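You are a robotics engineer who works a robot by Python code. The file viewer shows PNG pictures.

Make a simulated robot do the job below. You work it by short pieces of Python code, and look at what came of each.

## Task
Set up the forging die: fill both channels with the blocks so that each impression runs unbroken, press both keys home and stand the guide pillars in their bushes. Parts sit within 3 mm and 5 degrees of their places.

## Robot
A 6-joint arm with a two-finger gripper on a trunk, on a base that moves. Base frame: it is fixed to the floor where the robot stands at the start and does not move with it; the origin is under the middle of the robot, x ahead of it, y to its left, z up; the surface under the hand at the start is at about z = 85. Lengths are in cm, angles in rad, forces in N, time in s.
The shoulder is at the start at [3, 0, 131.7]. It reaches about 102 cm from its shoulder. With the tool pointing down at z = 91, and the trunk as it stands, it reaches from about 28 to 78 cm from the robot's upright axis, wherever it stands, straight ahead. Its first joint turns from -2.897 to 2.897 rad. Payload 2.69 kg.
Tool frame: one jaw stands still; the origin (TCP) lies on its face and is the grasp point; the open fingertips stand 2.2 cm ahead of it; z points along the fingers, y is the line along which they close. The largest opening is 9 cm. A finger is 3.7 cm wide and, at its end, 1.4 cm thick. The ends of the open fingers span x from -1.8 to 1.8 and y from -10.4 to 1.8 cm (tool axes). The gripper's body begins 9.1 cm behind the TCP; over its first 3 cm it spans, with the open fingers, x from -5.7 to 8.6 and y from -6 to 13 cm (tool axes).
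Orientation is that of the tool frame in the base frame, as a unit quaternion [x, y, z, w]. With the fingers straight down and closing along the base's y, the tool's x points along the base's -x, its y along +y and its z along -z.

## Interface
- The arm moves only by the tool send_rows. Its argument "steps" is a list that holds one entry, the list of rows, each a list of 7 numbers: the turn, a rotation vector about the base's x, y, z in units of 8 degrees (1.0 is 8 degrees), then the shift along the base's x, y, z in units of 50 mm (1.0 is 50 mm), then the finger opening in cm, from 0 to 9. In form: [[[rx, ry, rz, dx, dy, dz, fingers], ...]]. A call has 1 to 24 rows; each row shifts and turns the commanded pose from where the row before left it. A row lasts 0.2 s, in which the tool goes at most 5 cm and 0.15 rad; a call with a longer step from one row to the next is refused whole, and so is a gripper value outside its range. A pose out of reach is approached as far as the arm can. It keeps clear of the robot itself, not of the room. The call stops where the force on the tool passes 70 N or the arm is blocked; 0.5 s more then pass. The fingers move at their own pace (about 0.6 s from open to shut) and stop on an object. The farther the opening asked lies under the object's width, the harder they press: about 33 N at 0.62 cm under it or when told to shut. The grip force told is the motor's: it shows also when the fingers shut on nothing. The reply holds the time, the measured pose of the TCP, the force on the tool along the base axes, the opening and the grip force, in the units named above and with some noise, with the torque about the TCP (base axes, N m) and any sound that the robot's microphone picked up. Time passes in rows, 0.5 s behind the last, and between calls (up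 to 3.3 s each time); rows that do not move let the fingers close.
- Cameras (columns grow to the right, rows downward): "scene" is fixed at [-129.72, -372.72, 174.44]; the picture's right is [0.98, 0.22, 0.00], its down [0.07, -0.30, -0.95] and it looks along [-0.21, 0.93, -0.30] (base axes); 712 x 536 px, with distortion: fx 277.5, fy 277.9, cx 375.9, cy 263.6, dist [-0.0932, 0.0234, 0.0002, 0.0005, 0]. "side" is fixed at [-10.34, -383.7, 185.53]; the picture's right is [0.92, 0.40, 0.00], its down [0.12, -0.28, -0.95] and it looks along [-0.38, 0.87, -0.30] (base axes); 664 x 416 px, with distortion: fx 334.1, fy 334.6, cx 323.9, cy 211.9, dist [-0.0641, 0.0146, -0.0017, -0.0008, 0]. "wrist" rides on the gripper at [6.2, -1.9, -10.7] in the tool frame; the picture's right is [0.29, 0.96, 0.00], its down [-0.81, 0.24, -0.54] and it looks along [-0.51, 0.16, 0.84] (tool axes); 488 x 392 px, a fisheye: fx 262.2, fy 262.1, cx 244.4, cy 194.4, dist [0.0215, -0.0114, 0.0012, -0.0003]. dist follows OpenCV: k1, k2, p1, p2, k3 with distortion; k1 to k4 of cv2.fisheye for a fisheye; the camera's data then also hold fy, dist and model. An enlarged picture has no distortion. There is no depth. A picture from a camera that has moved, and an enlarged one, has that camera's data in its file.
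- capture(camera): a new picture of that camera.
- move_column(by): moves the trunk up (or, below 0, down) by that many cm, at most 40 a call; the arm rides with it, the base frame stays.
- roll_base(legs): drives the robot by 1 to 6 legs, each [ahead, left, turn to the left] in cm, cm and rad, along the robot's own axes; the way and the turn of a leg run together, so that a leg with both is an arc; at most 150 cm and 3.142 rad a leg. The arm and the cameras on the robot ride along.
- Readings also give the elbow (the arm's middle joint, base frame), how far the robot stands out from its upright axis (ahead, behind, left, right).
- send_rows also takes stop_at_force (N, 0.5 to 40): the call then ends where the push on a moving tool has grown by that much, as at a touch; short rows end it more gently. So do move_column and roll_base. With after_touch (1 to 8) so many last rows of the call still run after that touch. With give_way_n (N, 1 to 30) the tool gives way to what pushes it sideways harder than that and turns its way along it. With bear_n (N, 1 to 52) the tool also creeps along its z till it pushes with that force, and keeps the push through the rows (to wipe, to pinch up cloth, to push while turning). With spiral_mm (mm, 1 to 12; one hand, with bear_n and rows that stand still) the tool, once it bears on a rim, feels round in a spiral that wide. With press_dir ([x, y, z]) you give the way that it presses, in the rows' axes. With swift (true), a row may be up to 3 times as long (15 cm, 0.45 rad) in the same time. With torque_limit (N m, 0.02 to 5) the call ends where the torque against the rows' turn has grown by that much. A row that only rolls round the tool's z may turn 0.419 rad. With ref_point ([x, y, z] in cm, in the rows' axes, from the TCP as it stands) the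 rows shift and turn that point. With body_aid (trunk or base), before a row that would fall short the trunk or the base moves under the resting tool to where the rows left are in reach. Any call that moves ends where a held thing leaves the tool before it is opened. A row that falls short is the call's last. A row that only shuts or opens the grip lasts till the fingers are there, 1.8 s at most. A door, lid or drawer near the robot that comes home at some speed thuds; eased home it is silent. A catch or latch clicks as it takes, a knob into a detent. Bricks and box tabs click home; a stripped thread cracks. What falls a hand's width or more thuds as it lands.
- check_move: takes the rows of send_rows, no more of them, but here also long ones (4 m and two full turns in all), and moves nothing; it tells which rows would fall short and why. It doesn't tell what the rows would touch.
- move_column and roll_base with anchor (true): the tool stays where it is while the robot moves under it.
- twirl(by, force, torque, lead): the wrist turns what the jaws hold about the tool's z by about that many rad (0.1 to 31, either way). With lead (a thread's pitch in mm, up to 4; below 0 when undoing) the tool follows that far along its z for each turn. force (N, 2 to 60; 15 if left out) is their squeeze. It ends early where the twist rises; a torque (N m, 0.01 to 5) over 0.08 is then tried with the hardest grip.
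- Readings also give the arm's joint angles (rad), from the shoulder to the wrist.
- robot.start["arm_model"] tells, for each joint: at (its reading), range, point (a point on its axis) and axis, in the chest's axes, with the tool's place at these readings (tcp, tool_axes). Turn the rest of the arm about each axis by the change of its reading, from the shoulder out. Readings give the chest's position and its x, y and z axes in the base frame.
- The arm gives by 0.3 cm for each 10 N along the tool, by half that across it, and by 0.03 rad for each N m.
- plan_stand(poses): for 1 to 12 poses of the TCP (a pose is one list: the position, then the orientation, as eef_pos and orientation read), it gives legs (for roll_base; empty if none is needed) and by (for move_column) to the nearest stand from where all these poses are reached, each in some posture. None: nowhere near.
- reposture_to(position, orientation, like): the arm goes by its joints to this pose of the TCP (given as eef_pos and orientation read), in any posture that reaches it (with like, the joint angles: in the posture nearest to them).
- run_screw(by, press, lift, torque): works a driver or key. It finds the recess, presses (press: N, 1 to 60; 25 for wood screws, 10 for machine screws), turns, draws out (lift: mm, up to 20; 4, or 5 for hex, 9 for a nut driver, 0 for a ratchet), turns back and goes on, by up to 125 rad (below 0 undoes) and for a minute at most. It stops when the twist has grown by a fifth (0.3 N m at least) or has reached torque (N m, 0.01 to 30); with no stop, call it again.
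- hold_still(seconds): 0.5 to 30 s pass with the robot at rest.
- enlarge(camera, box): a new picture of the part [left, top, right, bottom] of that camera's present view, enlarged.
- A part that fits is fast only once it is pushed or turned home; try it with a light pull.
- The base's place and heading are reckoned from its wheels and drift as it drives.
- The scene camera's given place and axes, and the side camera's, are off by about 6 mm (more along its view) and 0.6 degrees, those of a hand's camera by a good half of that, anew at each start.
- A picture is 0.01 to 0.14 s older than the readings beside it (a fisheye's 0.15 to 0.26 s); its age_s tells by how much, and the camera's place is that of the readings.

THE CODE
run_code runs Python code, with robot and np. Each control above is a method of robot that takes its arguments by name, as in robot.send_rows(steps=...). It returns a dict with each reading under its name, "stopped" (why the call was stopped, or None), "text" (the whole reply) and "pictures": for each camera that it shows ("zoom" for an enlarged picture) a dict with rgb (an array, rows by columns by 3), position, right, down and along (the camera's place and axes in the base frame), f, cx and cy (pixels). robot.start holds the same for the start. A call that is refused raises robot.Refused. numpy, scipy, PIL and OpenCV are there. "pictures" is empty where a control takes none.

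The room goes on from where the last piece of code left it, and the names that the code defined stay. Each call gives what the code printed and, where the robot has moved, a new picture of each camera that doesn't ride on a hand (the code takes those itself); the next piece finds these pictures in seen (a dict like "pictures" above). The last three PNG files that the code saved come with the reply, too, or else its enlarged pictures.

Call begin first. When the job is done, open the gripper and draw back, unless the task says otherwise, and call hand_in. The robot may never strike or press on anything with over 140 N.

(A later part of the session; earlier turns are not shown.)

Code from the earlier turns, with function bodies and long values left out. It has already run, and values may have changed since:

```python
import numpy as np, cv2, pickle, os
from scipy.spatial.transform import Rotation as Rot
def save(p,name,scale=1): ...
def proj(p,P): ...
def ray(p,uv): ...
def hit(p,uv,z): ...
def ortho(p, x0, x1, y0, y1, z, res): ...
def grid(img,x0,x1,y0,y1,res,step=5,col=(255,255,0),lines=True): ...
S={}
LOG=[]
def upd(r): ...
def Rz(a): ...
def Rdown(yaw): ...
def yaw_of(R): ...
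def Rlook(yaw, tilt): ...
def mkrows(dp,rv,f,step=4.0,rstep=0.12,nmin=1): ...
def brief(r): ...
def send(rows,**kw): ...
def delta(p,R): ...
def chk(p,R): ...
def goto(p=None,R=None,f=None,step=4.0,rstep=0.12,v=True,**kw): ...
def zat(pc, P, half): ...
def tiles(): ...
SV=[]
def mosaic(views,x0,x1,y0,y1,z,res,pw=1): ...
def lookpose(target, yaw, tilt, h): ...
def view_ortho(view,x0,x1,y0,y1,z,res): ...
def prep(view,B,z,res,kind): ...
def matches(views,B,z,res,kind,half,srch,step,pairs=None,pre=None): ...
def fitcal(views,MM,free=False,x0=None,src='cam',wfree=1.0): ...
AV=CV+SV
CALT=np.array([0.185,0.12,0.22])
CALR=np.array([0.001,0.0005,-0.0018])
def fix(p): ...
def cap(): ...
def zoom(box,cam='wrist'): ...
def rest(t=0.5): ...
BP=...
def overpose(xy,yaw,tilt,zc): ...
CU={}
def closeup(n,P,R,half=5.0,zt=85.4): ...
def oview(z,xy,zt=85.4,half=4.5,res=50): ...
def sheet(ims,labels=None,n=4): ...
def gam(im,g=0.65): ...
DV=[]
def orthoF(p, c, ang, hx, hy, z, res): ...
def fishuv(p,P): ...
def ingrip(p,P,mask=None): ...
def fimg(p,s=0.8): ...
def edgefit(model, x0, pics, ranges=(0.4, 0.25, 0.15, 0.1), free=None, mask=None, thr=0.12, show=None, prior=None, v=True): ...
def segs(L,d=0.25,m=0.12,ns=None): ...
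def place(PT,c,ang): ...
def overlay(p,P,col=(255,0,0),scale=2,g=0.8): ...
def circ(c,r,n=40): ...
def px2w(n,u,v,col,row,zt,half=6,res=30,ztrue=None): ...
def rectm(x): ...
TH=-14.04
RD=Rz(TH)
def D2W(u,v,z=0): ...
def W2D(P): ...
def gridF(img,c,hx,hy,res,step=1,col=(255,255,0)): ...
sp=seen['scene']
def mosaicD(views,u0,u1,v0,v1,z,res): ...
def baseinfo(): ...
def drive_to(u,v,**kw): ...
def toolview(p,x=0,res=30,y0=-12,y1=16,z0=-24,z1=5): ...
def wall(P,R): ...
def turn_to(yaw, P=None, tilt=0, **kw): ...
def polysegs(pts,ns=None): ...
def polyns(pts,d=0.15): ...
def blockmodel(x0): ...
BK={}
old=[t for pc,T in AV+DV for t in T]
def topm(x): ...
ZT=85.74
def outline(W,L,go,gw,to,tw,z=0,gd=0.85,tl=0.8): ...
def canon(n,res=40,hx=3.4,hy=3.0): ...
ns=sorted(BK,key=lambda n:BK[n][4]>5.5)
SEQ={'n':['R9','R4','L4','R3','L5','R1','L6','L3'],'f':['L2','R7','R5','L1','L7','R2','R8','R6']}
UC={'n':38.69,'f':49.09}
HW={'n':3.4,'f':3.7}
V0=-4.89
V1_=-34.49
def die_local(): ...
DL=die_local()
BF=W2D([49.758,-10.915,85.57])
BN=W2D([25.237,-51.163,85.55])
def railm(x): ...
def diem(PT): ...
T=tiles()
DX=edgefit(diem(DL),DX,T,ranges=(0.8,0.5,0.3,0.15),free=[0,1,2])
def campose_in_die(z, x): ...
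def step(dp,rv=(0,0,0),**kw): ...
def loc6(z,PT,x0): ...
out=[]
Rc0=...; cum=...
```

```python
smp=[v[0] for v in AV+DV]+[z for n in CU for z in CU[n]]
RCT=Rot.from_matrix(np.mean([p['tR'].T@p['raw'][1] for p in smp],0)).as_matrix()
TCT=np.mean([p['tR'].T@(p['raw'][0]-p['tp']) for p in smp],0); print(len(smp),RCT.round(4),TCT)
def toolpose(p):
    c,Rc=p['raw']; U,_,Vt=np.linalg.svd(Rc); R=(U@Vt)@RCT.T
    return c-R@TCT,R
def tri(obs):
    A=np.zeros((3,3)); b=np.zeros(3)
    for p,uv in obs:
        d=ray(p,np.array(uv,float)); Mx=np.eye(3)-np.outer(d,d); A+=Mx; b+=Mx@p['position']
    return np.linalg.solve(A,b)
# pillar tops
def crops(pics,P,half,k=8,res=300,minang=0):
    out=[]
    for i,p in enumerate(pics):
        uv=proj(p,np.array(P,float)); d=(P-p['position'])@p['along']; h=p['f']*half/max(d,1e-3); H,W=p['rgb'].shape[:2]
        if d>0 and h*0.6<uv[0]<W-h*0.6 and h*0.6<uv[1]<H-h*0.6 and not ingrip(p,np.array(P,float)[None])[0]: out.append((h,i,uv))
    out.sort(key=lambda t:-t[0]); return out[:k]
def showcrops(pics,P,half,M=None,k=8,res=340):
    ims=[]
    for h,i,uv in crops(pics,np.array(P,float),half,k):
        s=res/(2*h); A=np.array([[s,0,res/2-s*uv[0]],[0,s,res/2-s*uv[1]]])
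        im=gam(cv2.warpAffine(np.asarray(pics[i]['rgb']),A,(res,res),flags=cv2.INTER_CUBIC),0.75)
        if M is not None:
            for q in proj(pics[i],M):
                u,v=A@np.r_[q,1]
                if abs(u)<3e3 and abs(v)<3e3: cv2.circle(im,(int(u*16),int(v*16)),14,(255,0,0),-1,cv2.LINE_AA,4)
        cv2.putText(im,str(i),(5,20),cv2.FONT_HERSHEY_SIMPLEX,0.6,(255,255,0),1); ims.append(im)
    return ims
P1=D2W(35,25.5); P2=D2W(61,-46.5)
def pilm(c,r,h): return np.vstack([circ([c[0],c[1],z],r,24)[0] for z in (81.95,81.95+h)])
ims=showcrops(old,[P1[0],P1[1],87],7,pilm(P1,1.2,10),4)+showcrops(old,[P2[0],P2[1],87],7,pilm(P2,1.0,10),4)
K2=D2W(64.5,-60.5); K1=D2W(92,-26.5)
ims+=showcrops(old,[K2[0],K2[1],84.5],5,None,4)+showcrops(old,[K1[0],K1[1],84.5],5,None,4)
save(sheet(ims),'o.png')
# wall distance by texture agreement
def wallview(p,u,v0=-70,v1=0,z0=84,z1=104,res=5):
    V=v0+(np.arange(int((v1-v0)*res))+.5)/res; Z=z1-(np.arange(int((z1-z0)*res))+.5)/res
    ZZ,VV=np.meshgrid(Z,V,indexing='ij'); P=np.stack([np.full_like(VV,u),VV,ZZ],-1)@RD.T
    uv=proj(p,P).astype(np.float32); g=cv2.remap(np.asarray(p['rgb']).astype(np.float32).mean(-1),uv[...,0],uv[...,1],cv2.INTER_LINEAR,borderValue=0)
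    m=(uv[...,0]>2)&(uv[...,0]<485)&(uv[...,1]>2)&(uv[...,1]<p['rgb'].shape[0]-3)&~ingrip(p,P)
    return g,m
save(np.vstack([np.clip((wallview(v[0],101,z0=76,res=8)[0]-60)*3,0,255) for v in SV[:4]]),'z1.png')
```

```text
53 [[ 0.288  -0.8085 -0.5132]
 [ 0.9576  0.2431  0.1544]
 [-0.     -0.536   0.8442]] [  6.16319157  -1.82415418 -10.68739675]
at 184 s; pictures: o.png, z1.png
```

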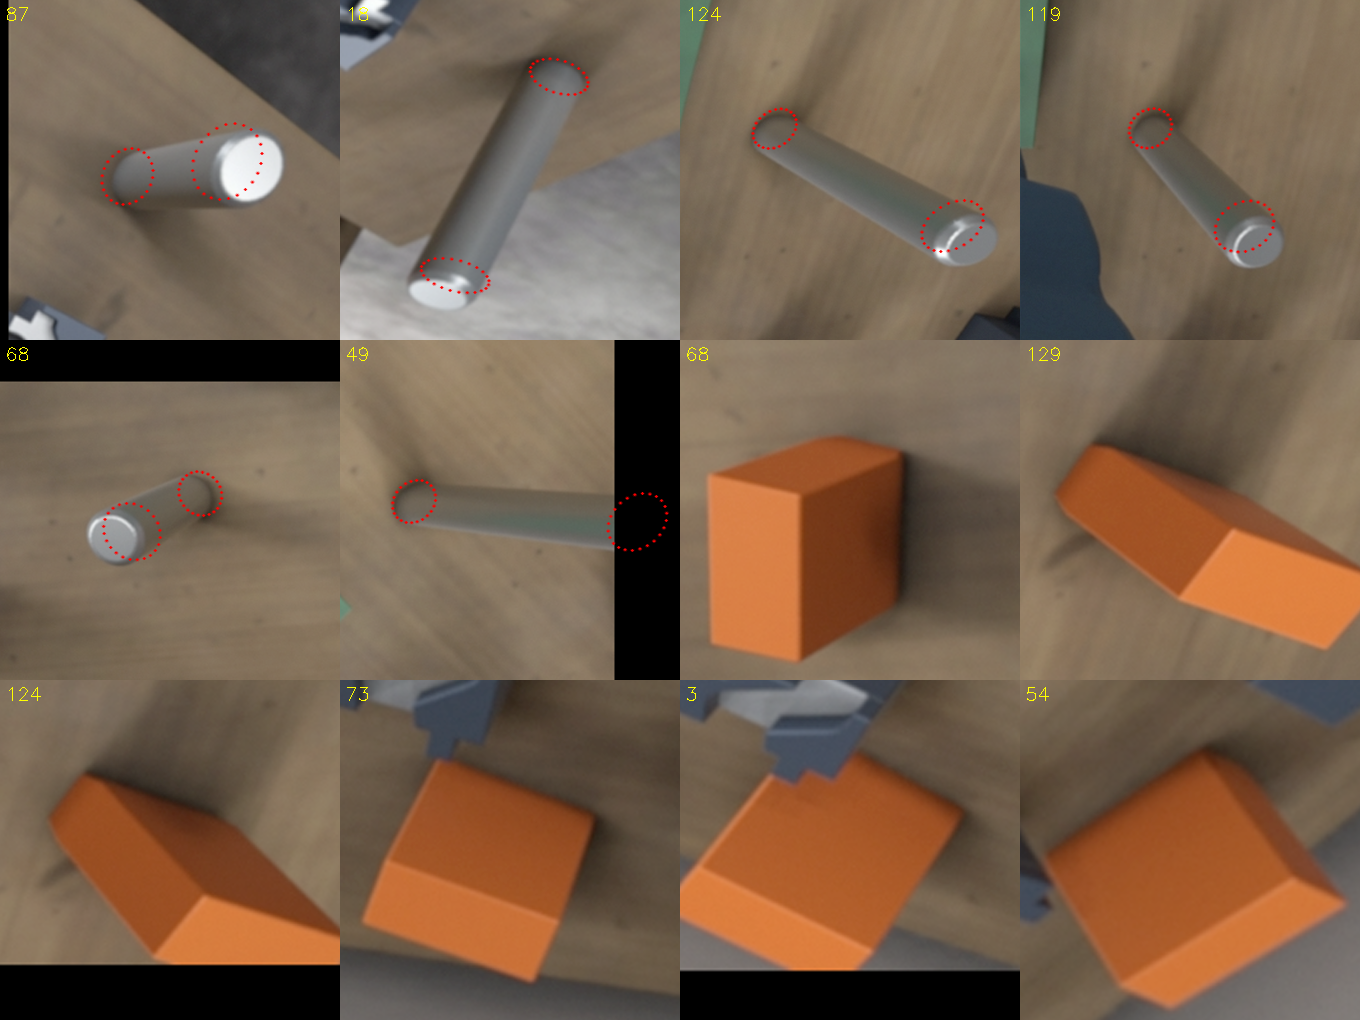

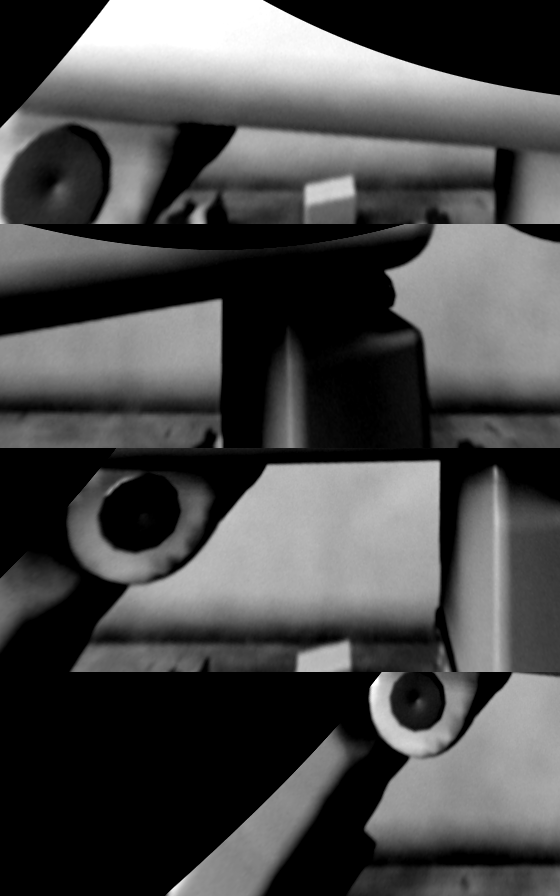

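```python
h8=r'''
HB=3.8; ZTAB=81.95; ZPL=84.95
BM={}
def makeBM(n):
    x=BK[n]; W=5.2 if x[4]<5.5 else 5.8; L=x[5]+0.04
    sn=lambda o: round(o-0.5)+0.5
    go=sn(x[6]); gw=0.8 if x[7]<1.05 else 1.3
    to,tw=(sn(x[8]),0.65 if x[9]<0.9 else 1.15) if x[9]!=0 else (0,0)
    pts=outline(W-0.04,L-0.04,go,gw,to,tw); P,T=polysegs(pts,polyns(pts,0.12))
    N=np.stack([-T[:,1],T[:,0],0*T[:,0]],1)
    z=CU[n][-1]; lv=[]
    for dt in (-0.1,0,0.1):
        Q=place((P+0.17*N+dt*T,T),x[:2],x[2])[0]+[0,0,ZT-0.6]; uv=proj(z,Q).astype(np.float32)
        c=cv2.remap(np.asarray(z['rgb']).astype(np.float32),uv[:,0][None],uv[:,1][None],cv2.INTER_LINEAR)[0]
        lv.append(c[:,0]/np.maximum(c[:,2],1)>0.88)
    lv=np.array(lv); keep=lv.all(0)|(~lv).all(0)
    P=P.copy(); P[lv[1],2]=-0.7
    BM[n]=dict(W=W,L=L,go=go,gw=gw,to=to,tw=tw,P=P[keep],T=T[keep],pts=np.array(pts)[:,:2])
def posed(P,T,x):
    R=Rz(x[2])
    if len(x)>4: R=R@Rot.from_rotvec(np.radians([x[4],x[5],0])).as_matrix()
    return P@R.T+[x[0],x[1],x[3]],T@R.T
def coarse(P,T,x,p,rng=1.0,st=0.07,angs=(0,),mask=None):
    f=cv2.GaussianBlur(fimg(p),(0,0),1.5); gx=cv2.Sobel(f,cv2.CV_32F,1,0)/8; gy=cv2.Sobel(f,cv2.CV_32F,0,1)/8
    g=np.arange(-rng,rng+1e-6,st); D=np.stack(np.meshgrid(g,g,[0.],indexing='ij'),-1).reshape(-1,3); best=(-1,)
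    for a in angs:
        xx=np.array(x,float); xx[2]+=a; Q,TT=posed(P,T,xx)
        if mask is not None: k=~ingrip(p,Q,mask); Q=Q[k]; TT=TT[k]
        t=proj(p,Q+0.05*TT)-proj(p,Q); t/=np.maximum(np.linalg.norm(t,axis=1,keepdims=True),1e-9); n=np.stack([-t[:,1],t[:,0]],1)
        uv=proj(p,Q[None]+D[:,None]).astype(np.float32)
        GX=cv2.remap(gx,uv[...,0],uv[...,1],cv2.INTER_LINEAR); GY=cv2.remap(gy,uv[...,0],uv[...,1],cv2.INTER_LINEAR)
        s=np.sqrt(np.minimum(np.linalg.norm(GX*n[None,:,0,None]+GY*n[None,:,1,None],axis=-1),0.6)).mean(1)
        k=s.argmax()
        if s[k]>best[0]: xx[:2]+=D[k,:2]; best=(s[k],xx)
    return best[1],best[0]
def findblock(n,x0,pics,rng=1.0,angs=(-2,0,2),free=(0,1,2),v=False,sel=None):
    b=BM[n]; P,T=b['P'],b['T']
    if sel is not None: k=sel(P); P=P[k]; T=T[k]
    x,s=coarse(P,T,x0,pics[0],rng,angs=angs) if rng else (np.array(x0,float),0)
    x=edgefit(lambda x:posed(P,T,x),x,pics,ranges=(0.15,0.1,0.07),free=free,mask=False,v=v)
    return x
def step(dp,rv=(0,0,0),f=None,**kw):
    if f is not None: S['f']=f
    return send(mkrows(np.array(dp,float),np.array(rv,float),S['f'],**{k:kw.pop(k) for k in ('step','nmin','rstep') if k in kw}),**kw)
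def grasp_pose(n,x,flip=False,gap=0.25,ztop=-0.05):
    b=BM[n]; R=Rdown(x[2]+(180 if flip else 0)); off=(2.05-b['L']/2)*(-1 if flip else 1)
    return np.array([x[0],x[1],x[3]])-R@np.array([off,-(b['W']/2+gap),ztop]),R
def servo_to(p,P,R,**kw):
    # relative move, judged from the picture's own camera pose
    tp,tR=toolpose(p); dp=P-tp; rv=Rot.from_matrix(R@tR.T).as_rotvec()
    return step(dp,rv,**kw),dp,rv
'''
exec(h8)
for n in BK: makeBM(n)
print({n:(round(BM[n]['L'],2),int((BM[n]['P'][:,2]<0).sum()),len(BM[n]['P'])) for n in BM})
BX={n:BK[n][:4].copy() for n in BK}   # where each block is
# finger room
def polypts(n,x): 
    pts=np.c_[BM[n]['pts'],np.zeros(len(BM[n]['pts']))]; return posed(*polysegs(list(pts)),x)[0]
OTH={'P1':circ([*P1[:2],93],1.3)[0],'P2':circ([*P2[:2],93],1.1)[0],
 'K1':posed(*polysegs([(2.5,1.2,0),(2.5,-1.2,0),(-2.5,-1.2,0),(-2.5,1.2,0)]),[BP['K1'][0]+0.1,BP['K1'][1]-1.5,61,87.5])[0],
 'K2':posed(*polysegs([(2.5,1.2,0),(2.5,-1.2,0),(-2.5,-1.2,0),(-2.5,1.2,0)]),[BP['K2'][0]+0.1,BP['K2'][1]-1.8,-33,87.5])[0],
 'die':place(polysegs([(32.3,4.6,85),(55.5,4.6,85),(55.5,-46.6,85),(32.3,-46.6,85)]),(0,0),TH)[0]}
def room(n,flip=False,op=7.2):
    P,R=grasp_pose(n,BX[n],flip); out=[]
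    obs={m:polypts(m,BX[m]) for m in BX if m!=n}; obs.update(OTH)
    for m,Q in obs.items():
        q=(Q-P)@R
        for nm,(x0,x1,y0,y1,zz) in {'fix':(-1.9,1.9,0,2,2.2),'mov':(-1.9,1.9,-op-2.8,-op+1,1.6),'body':(-5.7,9.2,-6,13.3,-7.0)}.items():
            if q[:,2].min()>zz+0.5: continue
            d=np.hypot(np.maximum(0,np.maximum(x0-q[:,0],q[:,0]-x1)),np.maximum(0,np.maximum(y0-q[:,1],q[:,1]-y1))).min()
            if d<2.5: out.append((m,nm,round(d,1)))
    return 'wall %.1f'%wall(P,R),out
for n in BX: print(n,room(n),room(n,True))
```

```text
{'L1': (np.float64(3.57), 37, 171), 'L2': (np.float64(3.26), 30, 162), 'L3': (np.float64(3.12), 37, 143), 'L4': (np.float64(3.6), 22, 160), 'L5': (np.float64(3.7), 27, 159), 'L6': (np.float64(3.53), 42, 154), 'L7': (np.float64(3.04), 46, 165), 'R1': (np.float64(3.22), 38, 152), 'R2': (np.float64(3.45), 29, 166), 'R3': (np.float64(2.84), 22, 146), 'R4': (np.float64(2.96), 35, 147), 'R5': (np.float64(2.92), 40, 157), 'R6': (np.float64(3.77), 22, 163), 'R7': (np.float64(3.77), 56, 174), 'R8': (np.float64(2.82), 38, 156), 'R9': (np.float64(3.52), 16, 159)}
L1 ('wall 63.4', []) ('wall 54.7', [])
L2 ('wall 61.7', [('P1', 'mov', np.float64(1.8))]) ('wall 53.0', [('P1', 'body', np.float64(0.0))])
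L3 ('wall 62.6', []) ('wall 59.0', [])
L4 ('wall 73.3', []) ('wall 67.7', [])
L5 ('wall 74.8', []) ('wall 76.6', [])
L6 ('wall 90.5', []) ('wall 84.3', [])
L7 ('wall 87.5', [('L6', 'fix', np.float64(2.4))]) ('wall 95.6', [('L6', 'mov', np.float64(2.4))])
R1 ('wall 93.9', []) ('wall 95.5', [])
R2 ('wall 97.9', [('K1', 'mov', np.float64(2.0))]) ('wall 99.4', [('K1', 'fix', np.float64(2.2))])
R3 ('wall 93.7', [('K1', 'fix', np.float64(2.3))]) ('wall 96.1', [('R2', 'mov', np.float64(2.4)), ('K1', 'mov', np.float64(2.4))])
R4 ('wall 104.3', []) ('wall 101.1', [])
R5 ('wall 95.0', []) ('wall 87.3', [('R4', 'mov', np.float64(2.3))])
R6 ('wall 95.2', []) ('wall 104.0', [('R7', 'mov', np.float64(0.9))])
R7 ('wall 85.1', [('R6', 'mov', np.float64(2.1))]) ('wall 94.0', [])
R8 ('wall 61.3', [('K2', 'mov', np.float64(2.4))]) ('wall 70.1', [('P2', 'body', np.float64(1.3))])
R9 ('wall 51.5', []) ('wall 59.7', [('P2', 'body', np.float64(2.5))])
at 184 s; pictures: none, as the robot has not moved
```

```python
def bview(n,x,z,scale=1.6):
    return overlay(z,posed(BM[n]['P'],BM[n]['T'],x)[0],scale=scale,g=0.7)
def hover(n,flip=False,h=5.0,op=7.3,yaw=None,rng=1.0):
    P,R=grasp_pose(n,BX[n],flip)
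    goto(P+[0,0,h],R,f=op,step=3); rest(); pc=cap(); z=zat(pc,BX[n][[0,1,3]],5.0)
    x=findblock(n,BX[n],[z],rng=rng,v=True); print('moved by',np.round(x-BX[n],2)); BX[n]=x
    return pc,z
n='R9'
P,R=grasp_pose(n,BX[n])
turn_to(BX[n][2],[P[0],P[1],102],0)
pc,z=hover(n)
save(bview(n,BX[n],z),'z1.png'); save(pc,'w.png',1.6)
```

```text
p=[ 25.45 -64.46 101.87] yaw=91.9 F=[-0.4, -0.3, 0.6] T=[0.0, 0.02, 0.03] w=8.94 g=0.1 stop=None
p=[ 25.53 -64.51  90.65] yaw=91.8 F=[-0.6, 0.1, 0.1] T=[-0.02, 0.01, 0.02] w=7.28 g=0.2 stop=None
Traceback (most recent call last):
  File "code33", line 12, in <module>
    pc,z=hover(n)
         ~~~~~^^^
  File "code33", line 7, in hover
    x=findblock(n,BX[n],[z],rng=rng,v=True); print('moved by',np.round(x-BX[n],2)); BX[n]=x
ValueError: need at least one array to concatenate
at 192 s; pictures: scene, side, 528_zoom.png
```

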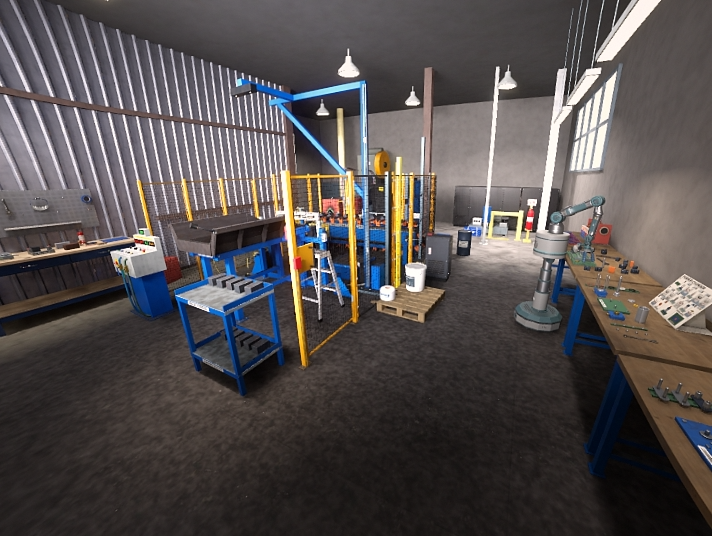

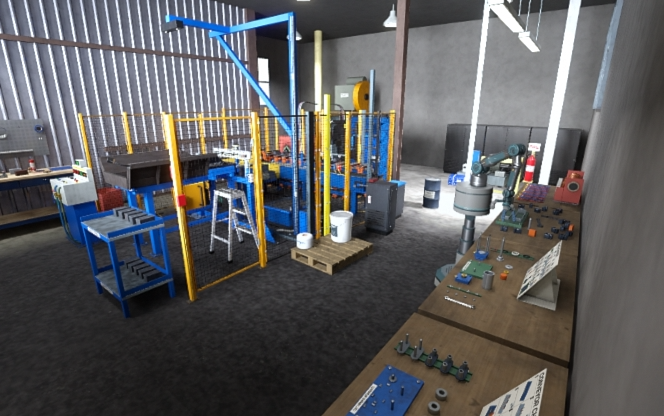

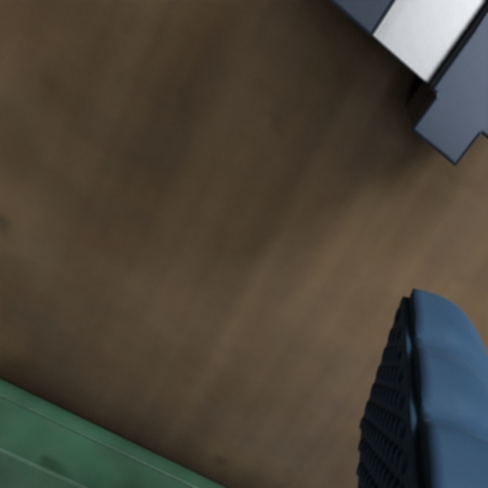

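```python
r=rest(); print(r['text']); print(LOG[-1]); print(LOG[-2])
pc=cap(); print(BX['R9'],BK['R9'],proj(pc,BX['R9'][[0,1,3]]),pc['position'],toolpose(pc))
save(overlay(pc,posed(BM['R9']['P'],BM['R9']['T'],BX['R9'])[0],scale=2),'w.png')
uv=proj(sp,S['p']); z1=zoom([uv[0]-25,uv[1]-25,uv[0]+25,uv[1]+15],'scene'); save(z1,'z1.png')
```

```text
time: 192.9
eef_pos: [25.53, -64.49, 90.68]
orientation: [0.718, -0.696, -0.003, 0.003]
ft_force: [-0.2, -0.4, -0.1]
mean force: [-0.24, -0.1, 0.11]
wrist_torque: [0.01, 0.04, 0.0]
width: 7.28
grip_force: 0.0
joint angles: [0.75, 0.944, 0.0, 2.33, 0.035, -0.129, -2.393]
elbow: [25.98, -65.19, 152.23]
trunk travel left (down, up): [-38.5, 15.5]
robot x, y, heading: [-2.6, -40.73, -0.004]
stands out: [37.5, 27.0, 27.0, 32.5]
chest position: [-2.11, -41.03, 131.54]
chest axes: [[1.0, -0.0061, -0.0023], [0.0061, 1.0, 0.0018], [0.0023, -0.0018, 1.0]]
time: 191.8
eef_pos: [25.53, -64.51, 90.65]
orientation: [0.718, -0.696, -0.003, 0.003]
ft_force: [-0.6, 0.1, 0.1]
wrist_torque: [-0.02, 0.01, 0.02]
width: 7.28
grip_force: 0.2
joint angles: [0.75, 0.944, 0.0, 2.33, 0.03, -0.131, -2.389]
elbow: [26.02, -64.93, 151.91]
joints allow a turn about the tool's z of: [5.411, -0.698]
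trunk travel left (down, up): [-38.5, 15.5]
robot x, y, heading: [-2.6, -40.73, -0.004]
stands out: [37.5, 27.0, 27.0, 32.6]
chest position: [-2.1, -41.06, 131.54]
chest axes: [[1.0, -0.0061, -0.0024], [0.0061, 1.0, 0.0019], [0.0024, -0.002, 1.0]]
time: 190.6
eef_pos: [25.45, -64.46, 101.87]
orientation: [0.719, -0.695, -0.001, -0.004]
ft_force: [-0.4, -0.3, 0.6]
wrist_torque: [0.0, 0.02, 0.03]
width: 8.94
grip_force: 0.1
joint angles: [0.757, 0.607, 0.0, 2.433, 0.072, 0.099, -2.438]
elbow: [19.69, -58.94, 162.61]
joints allow a turn about the tool's z of: [5.411, -0.698]
trunk travel left (down, up): [-38.5, 15.5]
robot x, y, heading: [-2.6, -40.73, -0.004]
stands out: [38.8, 27.0, 27.0, 32.2]
chest position: [-2.07, -41.02, 131.61]
chest axes: [[1.0, -0.0061, -0.0021], [0.0061, 1.0, 0.0015], [0.0021, -0.0015, 1.0]]
[ 28.34291821 -64.66079736  91.99414514  85.74      ] [ 28.34291821 -64.66079736  91.99414514  85.74         5.11481129
   3.48061917   0.52135485   0.86605947   1.50753294   1.10479499] [200.58209984 132.20210727] [ 27.52401782 -70.51119206 101.32010853] (array([ 25.67962455, -64.56482462,  90.7623558 ]), array([[ 3.19908194e-02, -9.99466684e-01, -6.55244425e-03],
       [-9.99488083e-01, -3.19875103e-02, -6.09222039e-04],
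       [ 3.99300754e-04,  6.56857945e-03, -9.99978347e-01]]))
at 193 s; pictures: scene, side, w.png, z1.png
```

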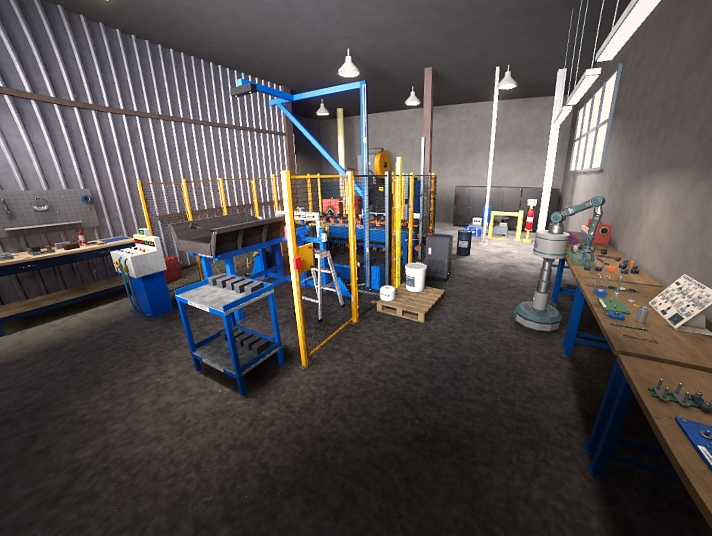

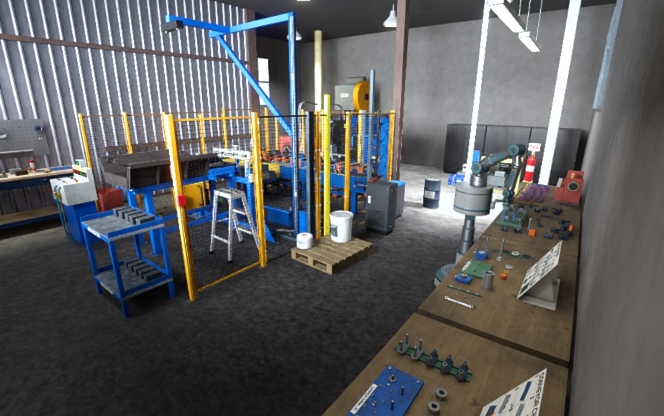

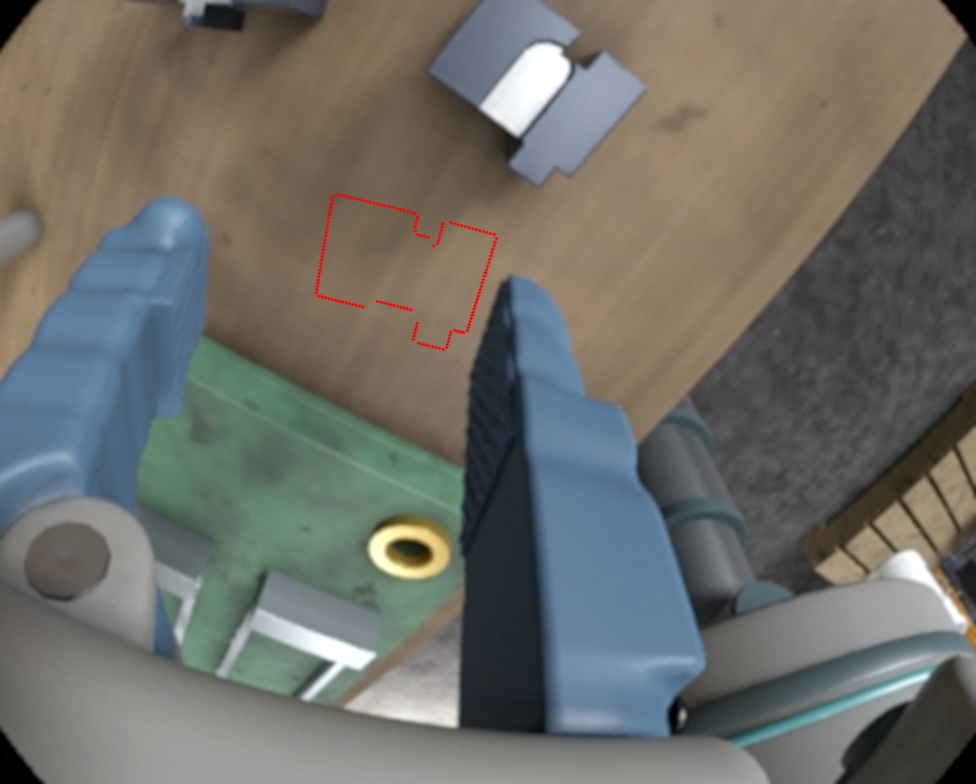

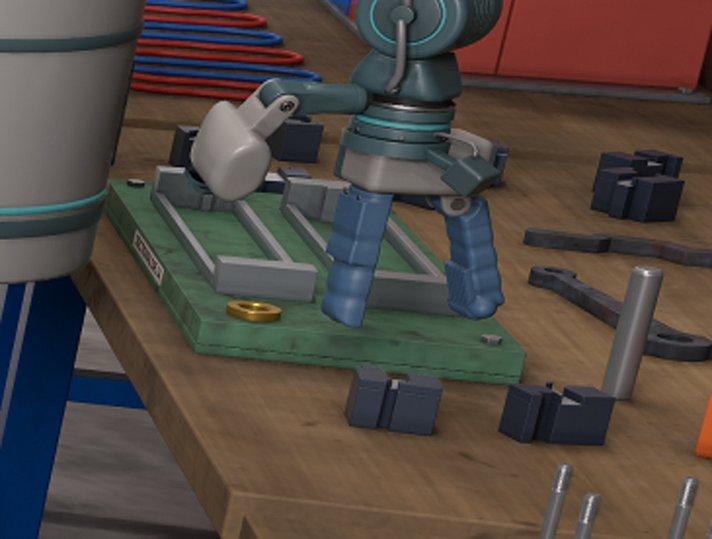

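```python
c=hit(pc,np.array([535,88])/2,85.74); print(c,W2D(c))
x0=np.array([c[0],c[1],70,85.74])
z=zoom([180,0,350,120]); x=findblock('R9',x0,[z],rng=1.0,angs=range(-16,17,2),v=True); print(x, x-BX['R9'])
ims=[cv2.resize(bview('R9',x,z,1),(488,488))]
for t in T:
    if not ingrip(t,BX['R9'][[0,1,3]][None])[0]:
        uv=proj(t,BX['R9'][[0,1,3]])
        if 0<uv[0]<488 and 0<uv[1]<488: ims.append(cv2.resize(bview('R9',BX['R9'],t,1),(488,488)))
save(sheet(ims,n=3),'z1.png')
for l in LOG[-6:]: print(l.replace('\n',' | ')[:420]); print()
import glob; print(sorted(glob.glob('*.png'),key=os.path.getmtime)[-40:])
```

```text
[ 26.23801015 -71.03877122  85.74      ] [ 42.68814274 -62.55128026  85.74      ]
fit n=125 med=0.016 [26.273, -71.403, 71.439, 85.74]
[ 26.27291457 -71.40349187  71.43927557  85.74      ] [ -2.07000364  -6.74269452 -20.55486957   0.        ]
time: 181.0 | eef_pos: [33.96, -45.43, 103.99] | orientation: [0.784, 0.619, 0.025, -0.037] | ft_force: [0.1, 0.6, -0.6] | wrist_torque: [0.0, -0.01, 0.02] | width: 8.94 | grip_force: 0.0 | joint angles: [0.194, 0.546, 0.0, 2.445, 0.456, 0.192, 1.157] | elbow: [24.79, -46.0, 164.53] | joints allow a turn about the tool's z of: [1.92, -4.189] | trunk travel left (down, up): [-38.5, 15.5] | robot x, y, heading: [-2.6, 

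time: 182.2 | eef_pos: [36.83, -46.15, 103.98] | orientation: [0.784, 0.619, 0.024, -0.039] | ft_force: [-0.3, -0.4, 0.0] | wrist_torque: [0.0, -0.01, 0.01] | width: 8.94 | grip_force: 0.0 | joint angles: [0.195, 0.569, 0.0, 2.361, 0.346, 0.251, 1.267] | elbow: [25.42, -45.84, 163.79] | joints allow a turn about the tool's z of: [1.745, -4.189] | trunk travel left (down, up): [-38.5, 15.5] | robot x, y, heading: [-2.

time: 183.3 | eef_pos: [33.92, -45.62, 104.17] | orientation: [0.784, 0.619, 0.025, -0.035] | ft_force: [0.4, 0.4, -0.7] | wrist_torque: [0.03, 0.02, -0.01] | width: 8.94 | grip_force: 0.0 | joint angles: [0.192, 0.543, 0.0, 2.447, 0.456, 0.192, 1.159] | elbow: [24.41, -45.89, 164.34] | joints allow a turn about the tool's z of: [1.745, -4.189] | trunk travel left (down, up): [-38.5, 15.5] | robot x, y, heading: [-2.

time: 187.2 | eef_pos: [29.74, -55.02, 103.0] | orientation: [0.049, 0.999, 0.0, -0.004] | ft_force: [0.1, -0.4, 0.0] | wrist_torque: [0.01, 0.02, -0.03] | width: 8.94 | grip_force: 0.0 | joint angles: [0.447, 0.564, 0.0, 2.491, -0.003, 0.093, -0.353] | elbow: [23.38, -51.5, 163.8] | joints allow a turn about the tool's z of: [3.491, -2.793] | trunk travel left (down, up): [-38.5, 15.5] | robot x, y, heading: [-2.6, 

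time: 190.6 | eef_pos: [25.45, -64.46, 101.87] | orientation: [0.719, -0.695, -0.001, -0.004] | ft_force: [-0.4, -0.3, 0.6] | wrist_torque: [0.0, 0.02, 0.03] | width: 8.94 | grip_force: 0.1 | joint angles: [0.757, 0.607, 0.0, 2.433, 0.072, 0.099, -2.438] | elbow: [19.69, -58.94, 162.61] | joints allow a turn about the tool's z of: [5.411, -0.698] | trunk travel left (down, up): [-38.5, 15.5] | robot x, y, heading: [-

time: 191.8 | eef_pos: [25.53, -64.51, 90.65] | orientation: [0.718, -0.696, -0.003, 0.003] | ft_force: [-0.6, 0.1, 0.1] | wrist_torque: [-0.02, 0.01, 0.02] | width: 7.28 | grip_force: 0.2 | joint angles: [0.75, 0.944, 0.0, 2.33, 0.03, -0.131, -2.389] | elbow: [26.02, -64.93, 151.91] | joints allow a turn about the tool's z of: [5.411, -0.698] | trunk travel left (down, up): [-38.5, 15.5] | robot x, y, heading: [-2.6

['z3.png', 'z2.png', 'o.png', 'w.png', 'z1.png']
at 193 s; pictures: z1.png
```

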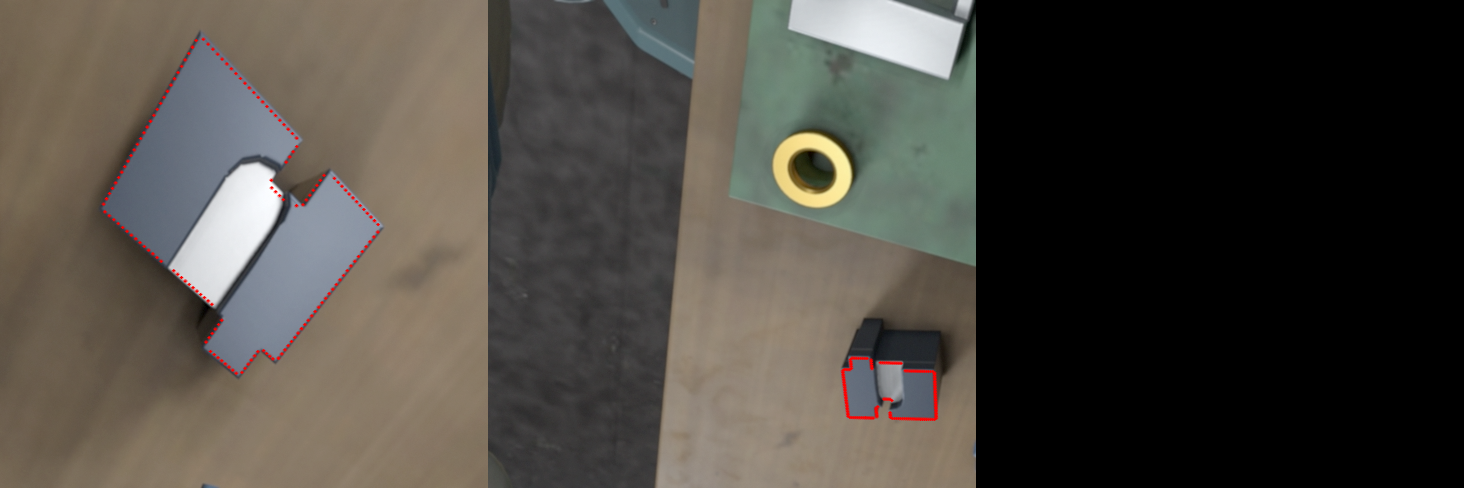

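```python
BX['R9']=x.copy(); print(room('R9'))
pc,z=hover('R9')
x=findblock('R9',BX['R9'],[z],rng=0,free=(0,1,2,3),v=True)
save(bview('R9',BX['R9'],z),'z1.png'); save(pc,'w.png',1.6)
```

```text
('wall 51.1', [('R8', 'mov', np.float64(0.2))])
p=[ 23.87 -70.15  90.67] yaw=71.6 F=[0.3, -0.4, 0.5] T=[0.01, -0.02, 0.04] w=7.28 g=0.1 stop=None
fit n=121 med=0.007 [26.308, -71.285, 71.313, 85.74]
moved by [ 0.04  0.12 -0.13  0.  ]
fit n=121 med=0.004 [26.304, -71.352, 71.191, 85.911]
at 195 s; pictures: scene, side, z1.png, w.png
```

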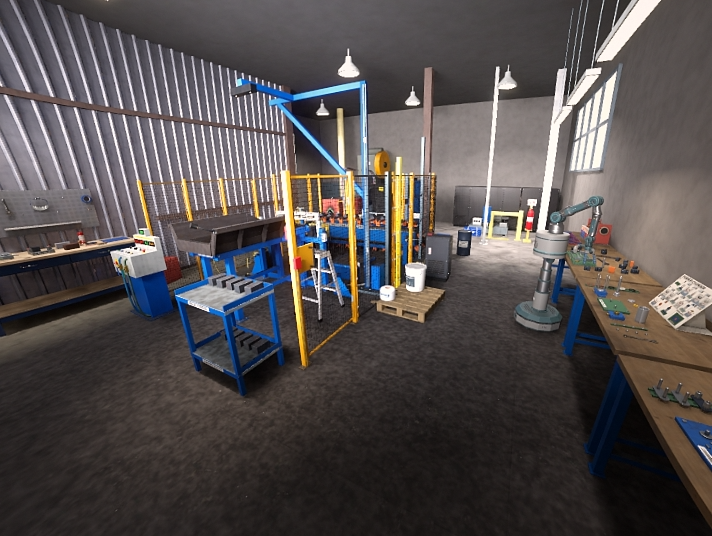

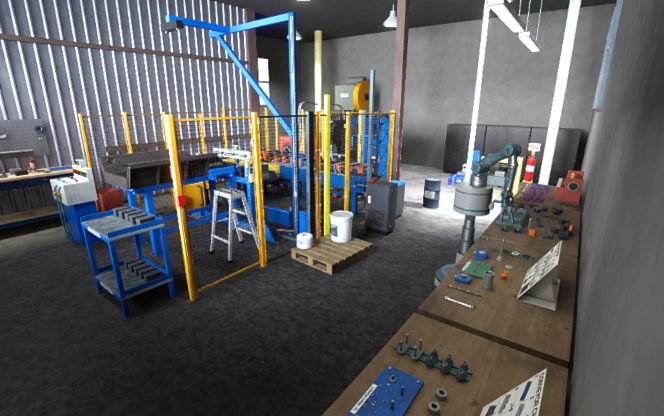

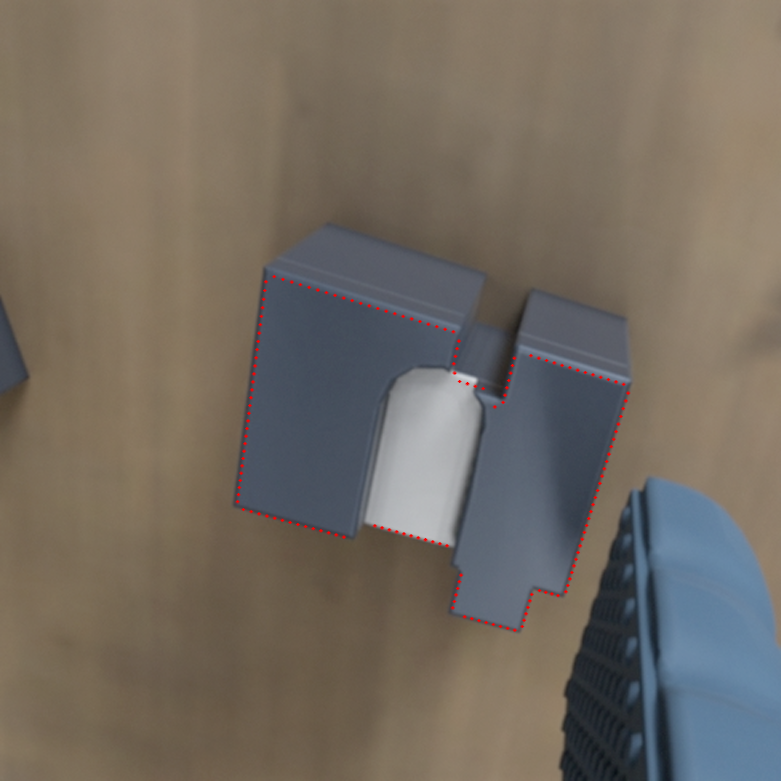

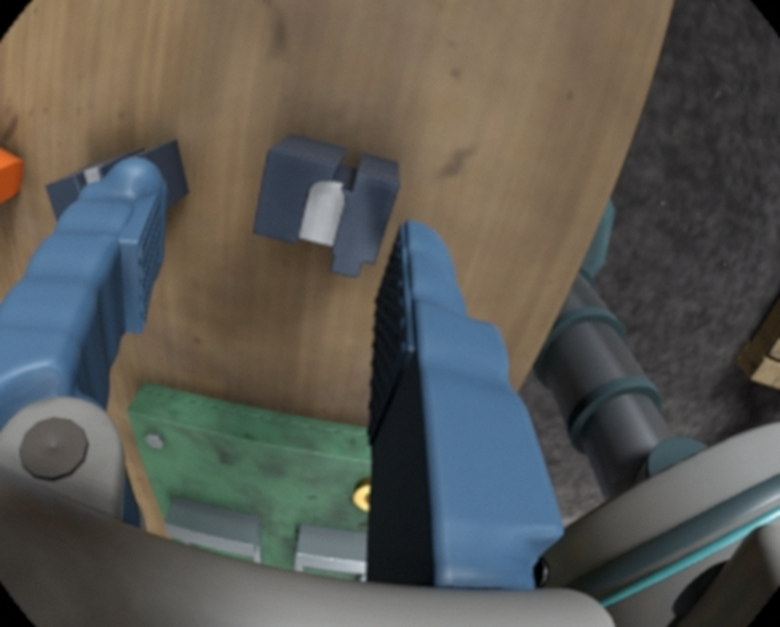

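```python
def makeBM(n):
    x=BK[n]; W=5.2 if x[4]<5.5 else 5.8; L=x[5]+(W-x[4])
    sn=lambda o: round(o-0.5)+0.5
    go=sn(x[6]); gw=0.8 if x[7]<1.05 else 1.3
    to,tw=(sn(x[8]),0.66 if x[9]<0.9 else 1.16) if x[9]!=0 else (0,0)
    pts=outline(W-0.01,L-0.01,go,gw,to,tw); P,T=polysegs(pts,polyns(pts,0.12))
    N=np.stack([-T[:,1],T[:,0],0*T[:,0]],1)
    z=CU[n][-1]; lv=[]
    for dt in (-0.1,0,0.1):
        Q=place((P+0.19*N+dt*T,T),x[:2],x[2])[0]+[0,0,ZT-0.6]; uv=proj(z,Q).astype(np.float32)
        c=cv2.remap(np.asarray(z['rgb']).astype(np.float32),uv[:,0][None],uv[:,1][None],cv2.INTER_LINEAR)[0]
        lv.append(c[:,0]/np.maximum(c[:,2],1)>0.88)
    lv=np.array(lv); keep=lv.all(0)|(~lv).all(0)
    P=P.copy(); P[lv[1],2]=-0.7
    BM[n]=dict(W=W,L=L,go=go,gw=gw,to=to,tw=tw,P=P[keep],T=T[keep],pts=np.array(pts)[:,:2])
for m in BK: makeBM(m)
print({ch:(round(sum(BM[m]['L'] for m in SEQ[ch]),2),[round(BM[m]['L'],2) for m in SEQ[ch]]) for ch in SEQ})
n='R9'
BX[n]=findblock(n,BX[n],[z],rng=0,v=True)
step([0,0,0],f=6.0,nmin=2)
P,R=grasp_pose(n,BX[n])
r,dp,rv=servo_to(z,P+[0,0,2.6],R,step=1.5); print(brief(r),dp,rv)
r=step([0,0,-2.6],step=0.5,stop_at_force=6); print(brief(r))
rest(); pc=cap(); z=zat(pc,BX[n][[0,1,3]],4.5)
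x=findblock(n,BX[n],[z],rng=0.4,angs=(0,),v=True)
tp,tR=toolpose(z); print('in tool',tR.T@(x[[0,1,3]]-tp),x[2]-yaw_of(tR))
save(bview(n,x,z),'z1.png'); save(pc,'w.png',1.6)
```

```text
{'n': (np.float64(26.53), [np.float64(3.57), np.float64(2.96), np.float64(3.61), np.float64(2.82), np.float64(3.69), np.float64(3.27), np.float64(3.5), np.float64(3.12)]), 'f': (np.float64(26.76), [np.float64(3.32), np.float64(3.81), np.float64(2.9), np.float64(3.61), np.float64(3.08), np.float64(3.43), np.float64(2.87), np.float64(3.76)])}
fit n=116 med=0.010 [26.319, -71.34, 71.996, 85.74]
p=[ 23.53 -70.24  88.2 ] yaw=72.0 F=[0.3, -1.2, 0.7] T=[0.0, 0.01, -0.03] w=5.95 g=0.0 stop=None [-0.24930952 -0.02607235 -2.42512067] [ 0.00114727 -0.00059616  0.01032023]
p=[ 23.5  -70.26  85.74] yaw=72.0 F=[0.2, -0.4, -0.2] T=[-0.01, 0.0, 0.01] w=5.95 g=0.0 stop=None
fit n=122 med=0.008 [26.284, -71.283, 71.058, 85.74]
in tool [ 0.16453142 -2.88191747  0.03788611] -0.9523757569816667
at 198 s; pictures: scene, side, z1.png, w.png
```

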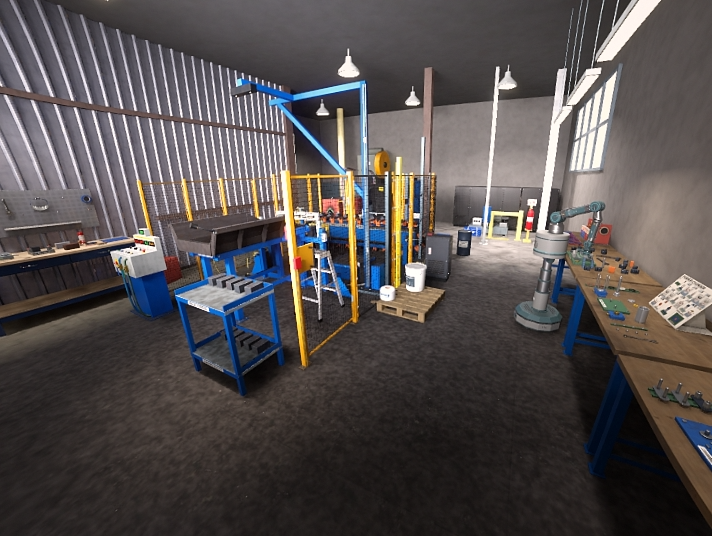

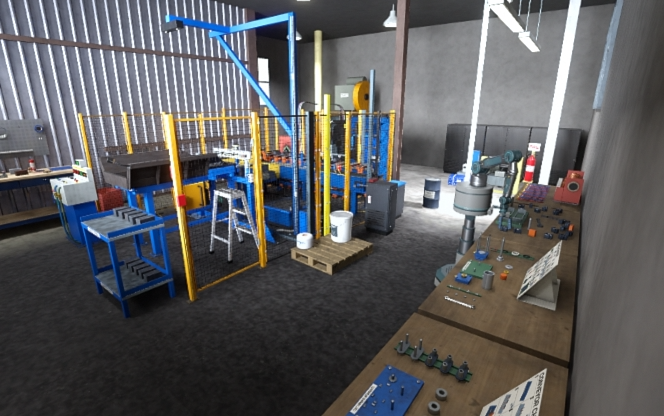

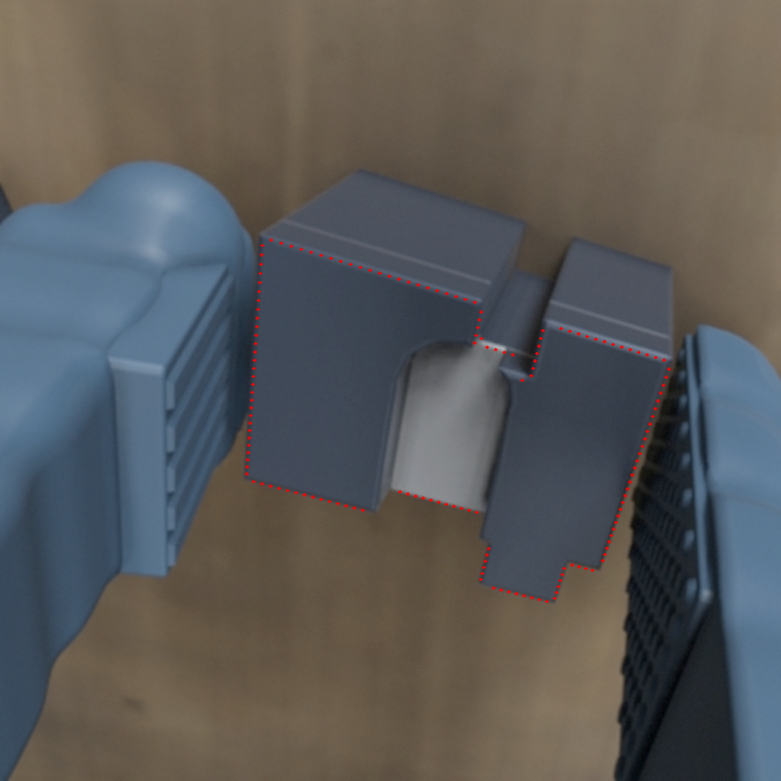

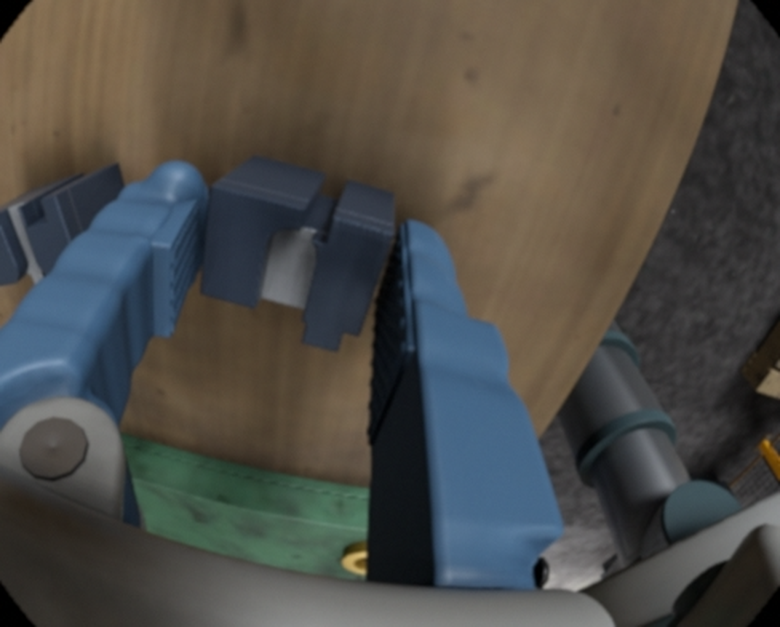

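```python
def sil(n,side=-1):
    # well-contrasted edges of a block seen from its groove end (side=-1) or tongue end (+1)
    b=BM[n]; P,T=b['P'],b['T']; h=b['L']/2-0.005; w=b['W']/2-0.005
    front=(np.abs(T[:,1])>0.9)&(P[:,0]*side>0)
    inner=(np.abs(T[:,0])>0.9)&(np.abs(P[:,1])<w-0.1)&(P[:,0]*side>0)
    k=~front&~inner
    if side<0: o,wd=b['go'],b['gw']
    else: o,wd=b['to'],b['tw']
    if side<0: Ls=[((-h,w,-HB),(-h,o+wd/2,-HB)),((-h,o-wd/2,-HB),(-h,-w,-HB))]
    else: Ls=[((h,w,-HB),(h,o+wd/2+.3,-HB)),((h,o-wd/2-.3,-HB),(h,-w,-HB)),((h+.8,o+wd/2,-HB),(h+.8,o-wd/2,-HB))]
    P2,T2=segs(Ls,d=0.12,m=0.1)
    return np.vstack([P[k],P2]),np.vstack([T[k],T2])
def intool(p):
    # the same picture with its camera given in tool axes turned so that z is up (x,y,z)->(-x,y,-z)
    F=np.diag([-1.,1.,-1.]); q=dict(p); Rc=RCT@Rot.from_rotvec(CALR).as_matrix()
    q['position']=F@(TCT+RCT@CALT); q['right'],q['down'],q['along']=(F@Rc).T.copy(); return q
def inhand(n,flip=False,z=None,x0=None,free=(0,1,2,3,4,5)):
    b=BM[n]
    if z is None: z=zoom([95,85,275,245])
    q=intool(z); P,T=sil(n,1 if flip else -1)
    if x0 is None:
        x0=np.array([-(2.05-b['L']/2)*(-1 if flip else 1),-b['W']/2,180 if flip else 0,0.0,0,0])
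        x0,s=coarse(P,T,x0,q,0.4,0.05,angs=(-1,0,1))
    x=edgefit(lambda x:posed(P,T,x),x0,[q],ranges=(0.15,0.1,0.07),free=[0,1,2,3],mask=False,v=False)
    x=edgefit(lambda x:posed(P,T,x),x,[q],ranges=(0.15,0.1,0.07),free=free,mask=False,v=False)
    print('in hand',np.round(x,2),'med %.3f n %d'%(edgefit.med,edgefit.n))
    return x,overlay(q,posed(P,T,x)[0],scale=1.6,g=0.7)
P,T=sil(n); x=edgefit(lambda x:posed(P,T,x),x,[z],ranges=(0.15,0.1,0.07),mask=False); print('in tool',tR.T@(x[[0,1,3]]-tp),x[2]-yaw_of(tR))
r=step([0,0,0],f=5.35,nmin=2); print(brief(r))
r=step([0,0,0],f=4.0,nmin=4); print(brief(r))
xh,im1=inhand(n)
r=step([0,0,1.0],step=0.5); print(brief(r))
r=step([0,0,4.0],step=1.5); r=rest(1); print(r['text'])
xh,im2=inhand(n)
save(np.hstack([im1,im2]),'z1.png')
```

```text
fit n=113 med=0.004 [26.192, -71.413, 71.251, 85.937]
in tool [ 0.31535877 -2.83651042 -0.1602199 ] -0.7593797555762904
p=[ 23.46 -70.28  85.73] yaw=72.0 F=[0.4, 0.4, 0.4] T=[0.0, 0.0, 0.0] w=5.36 g=0.3 stop=None
p=[ 23.55 -70.26  85.71] yaw=71.9 F=[0.5, -0.7, 0.9] T=[0.01, 0.04, -0.01] w=5.17 g=33.2 stop=None
in hand [-0.32 -2.54  0.03  0.15  0.62  0.63] med 0.005 n 114
p=[ 23.54 -70.23  86.69] yaw=72.0 F=[0.4, 0.4, -5.1] T=[0.06, 0.14, -0.02] w=5.17 g=32.7 stop=None
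time: 203.3
eef_pos: [23.58, -70.23, 90.68]
orientation: [-0.588, 0.809, 0.001, 0.0]
ft_force: [-0.4, 0.4, -4.6]
mean force: [-0.19, 0.09, -5.51]
wrist_torque: [0.02, 0.12, -0.02]
width: 5.17
grip_force: 33.3
joint angles: [0.906, 0.942, 0.0, 2.257, -0.019, -0.059, -2.149]
elbow: [22.09, -68.8, 152.17]
trunk travel left (down, up): [-38.5, 15.5]
robot x, y, heading: [-2.6, -40.73, -0.004]
stands out: [33.8, 27.0, 27.0, 38.2]
chest position: [-2.06, -41.07, 131.6]
chest axes: [[1.0, -0.0061, -0.0023], [0.0061, 1.0, 0.0024], [0.0023, -0.0024, 1.0]]
in hand [-0.31 -2.54  0.14  0.11  0.51  0.37] med 0.004 n 118
at 203 s; pictures: scene, side, z1.png
```

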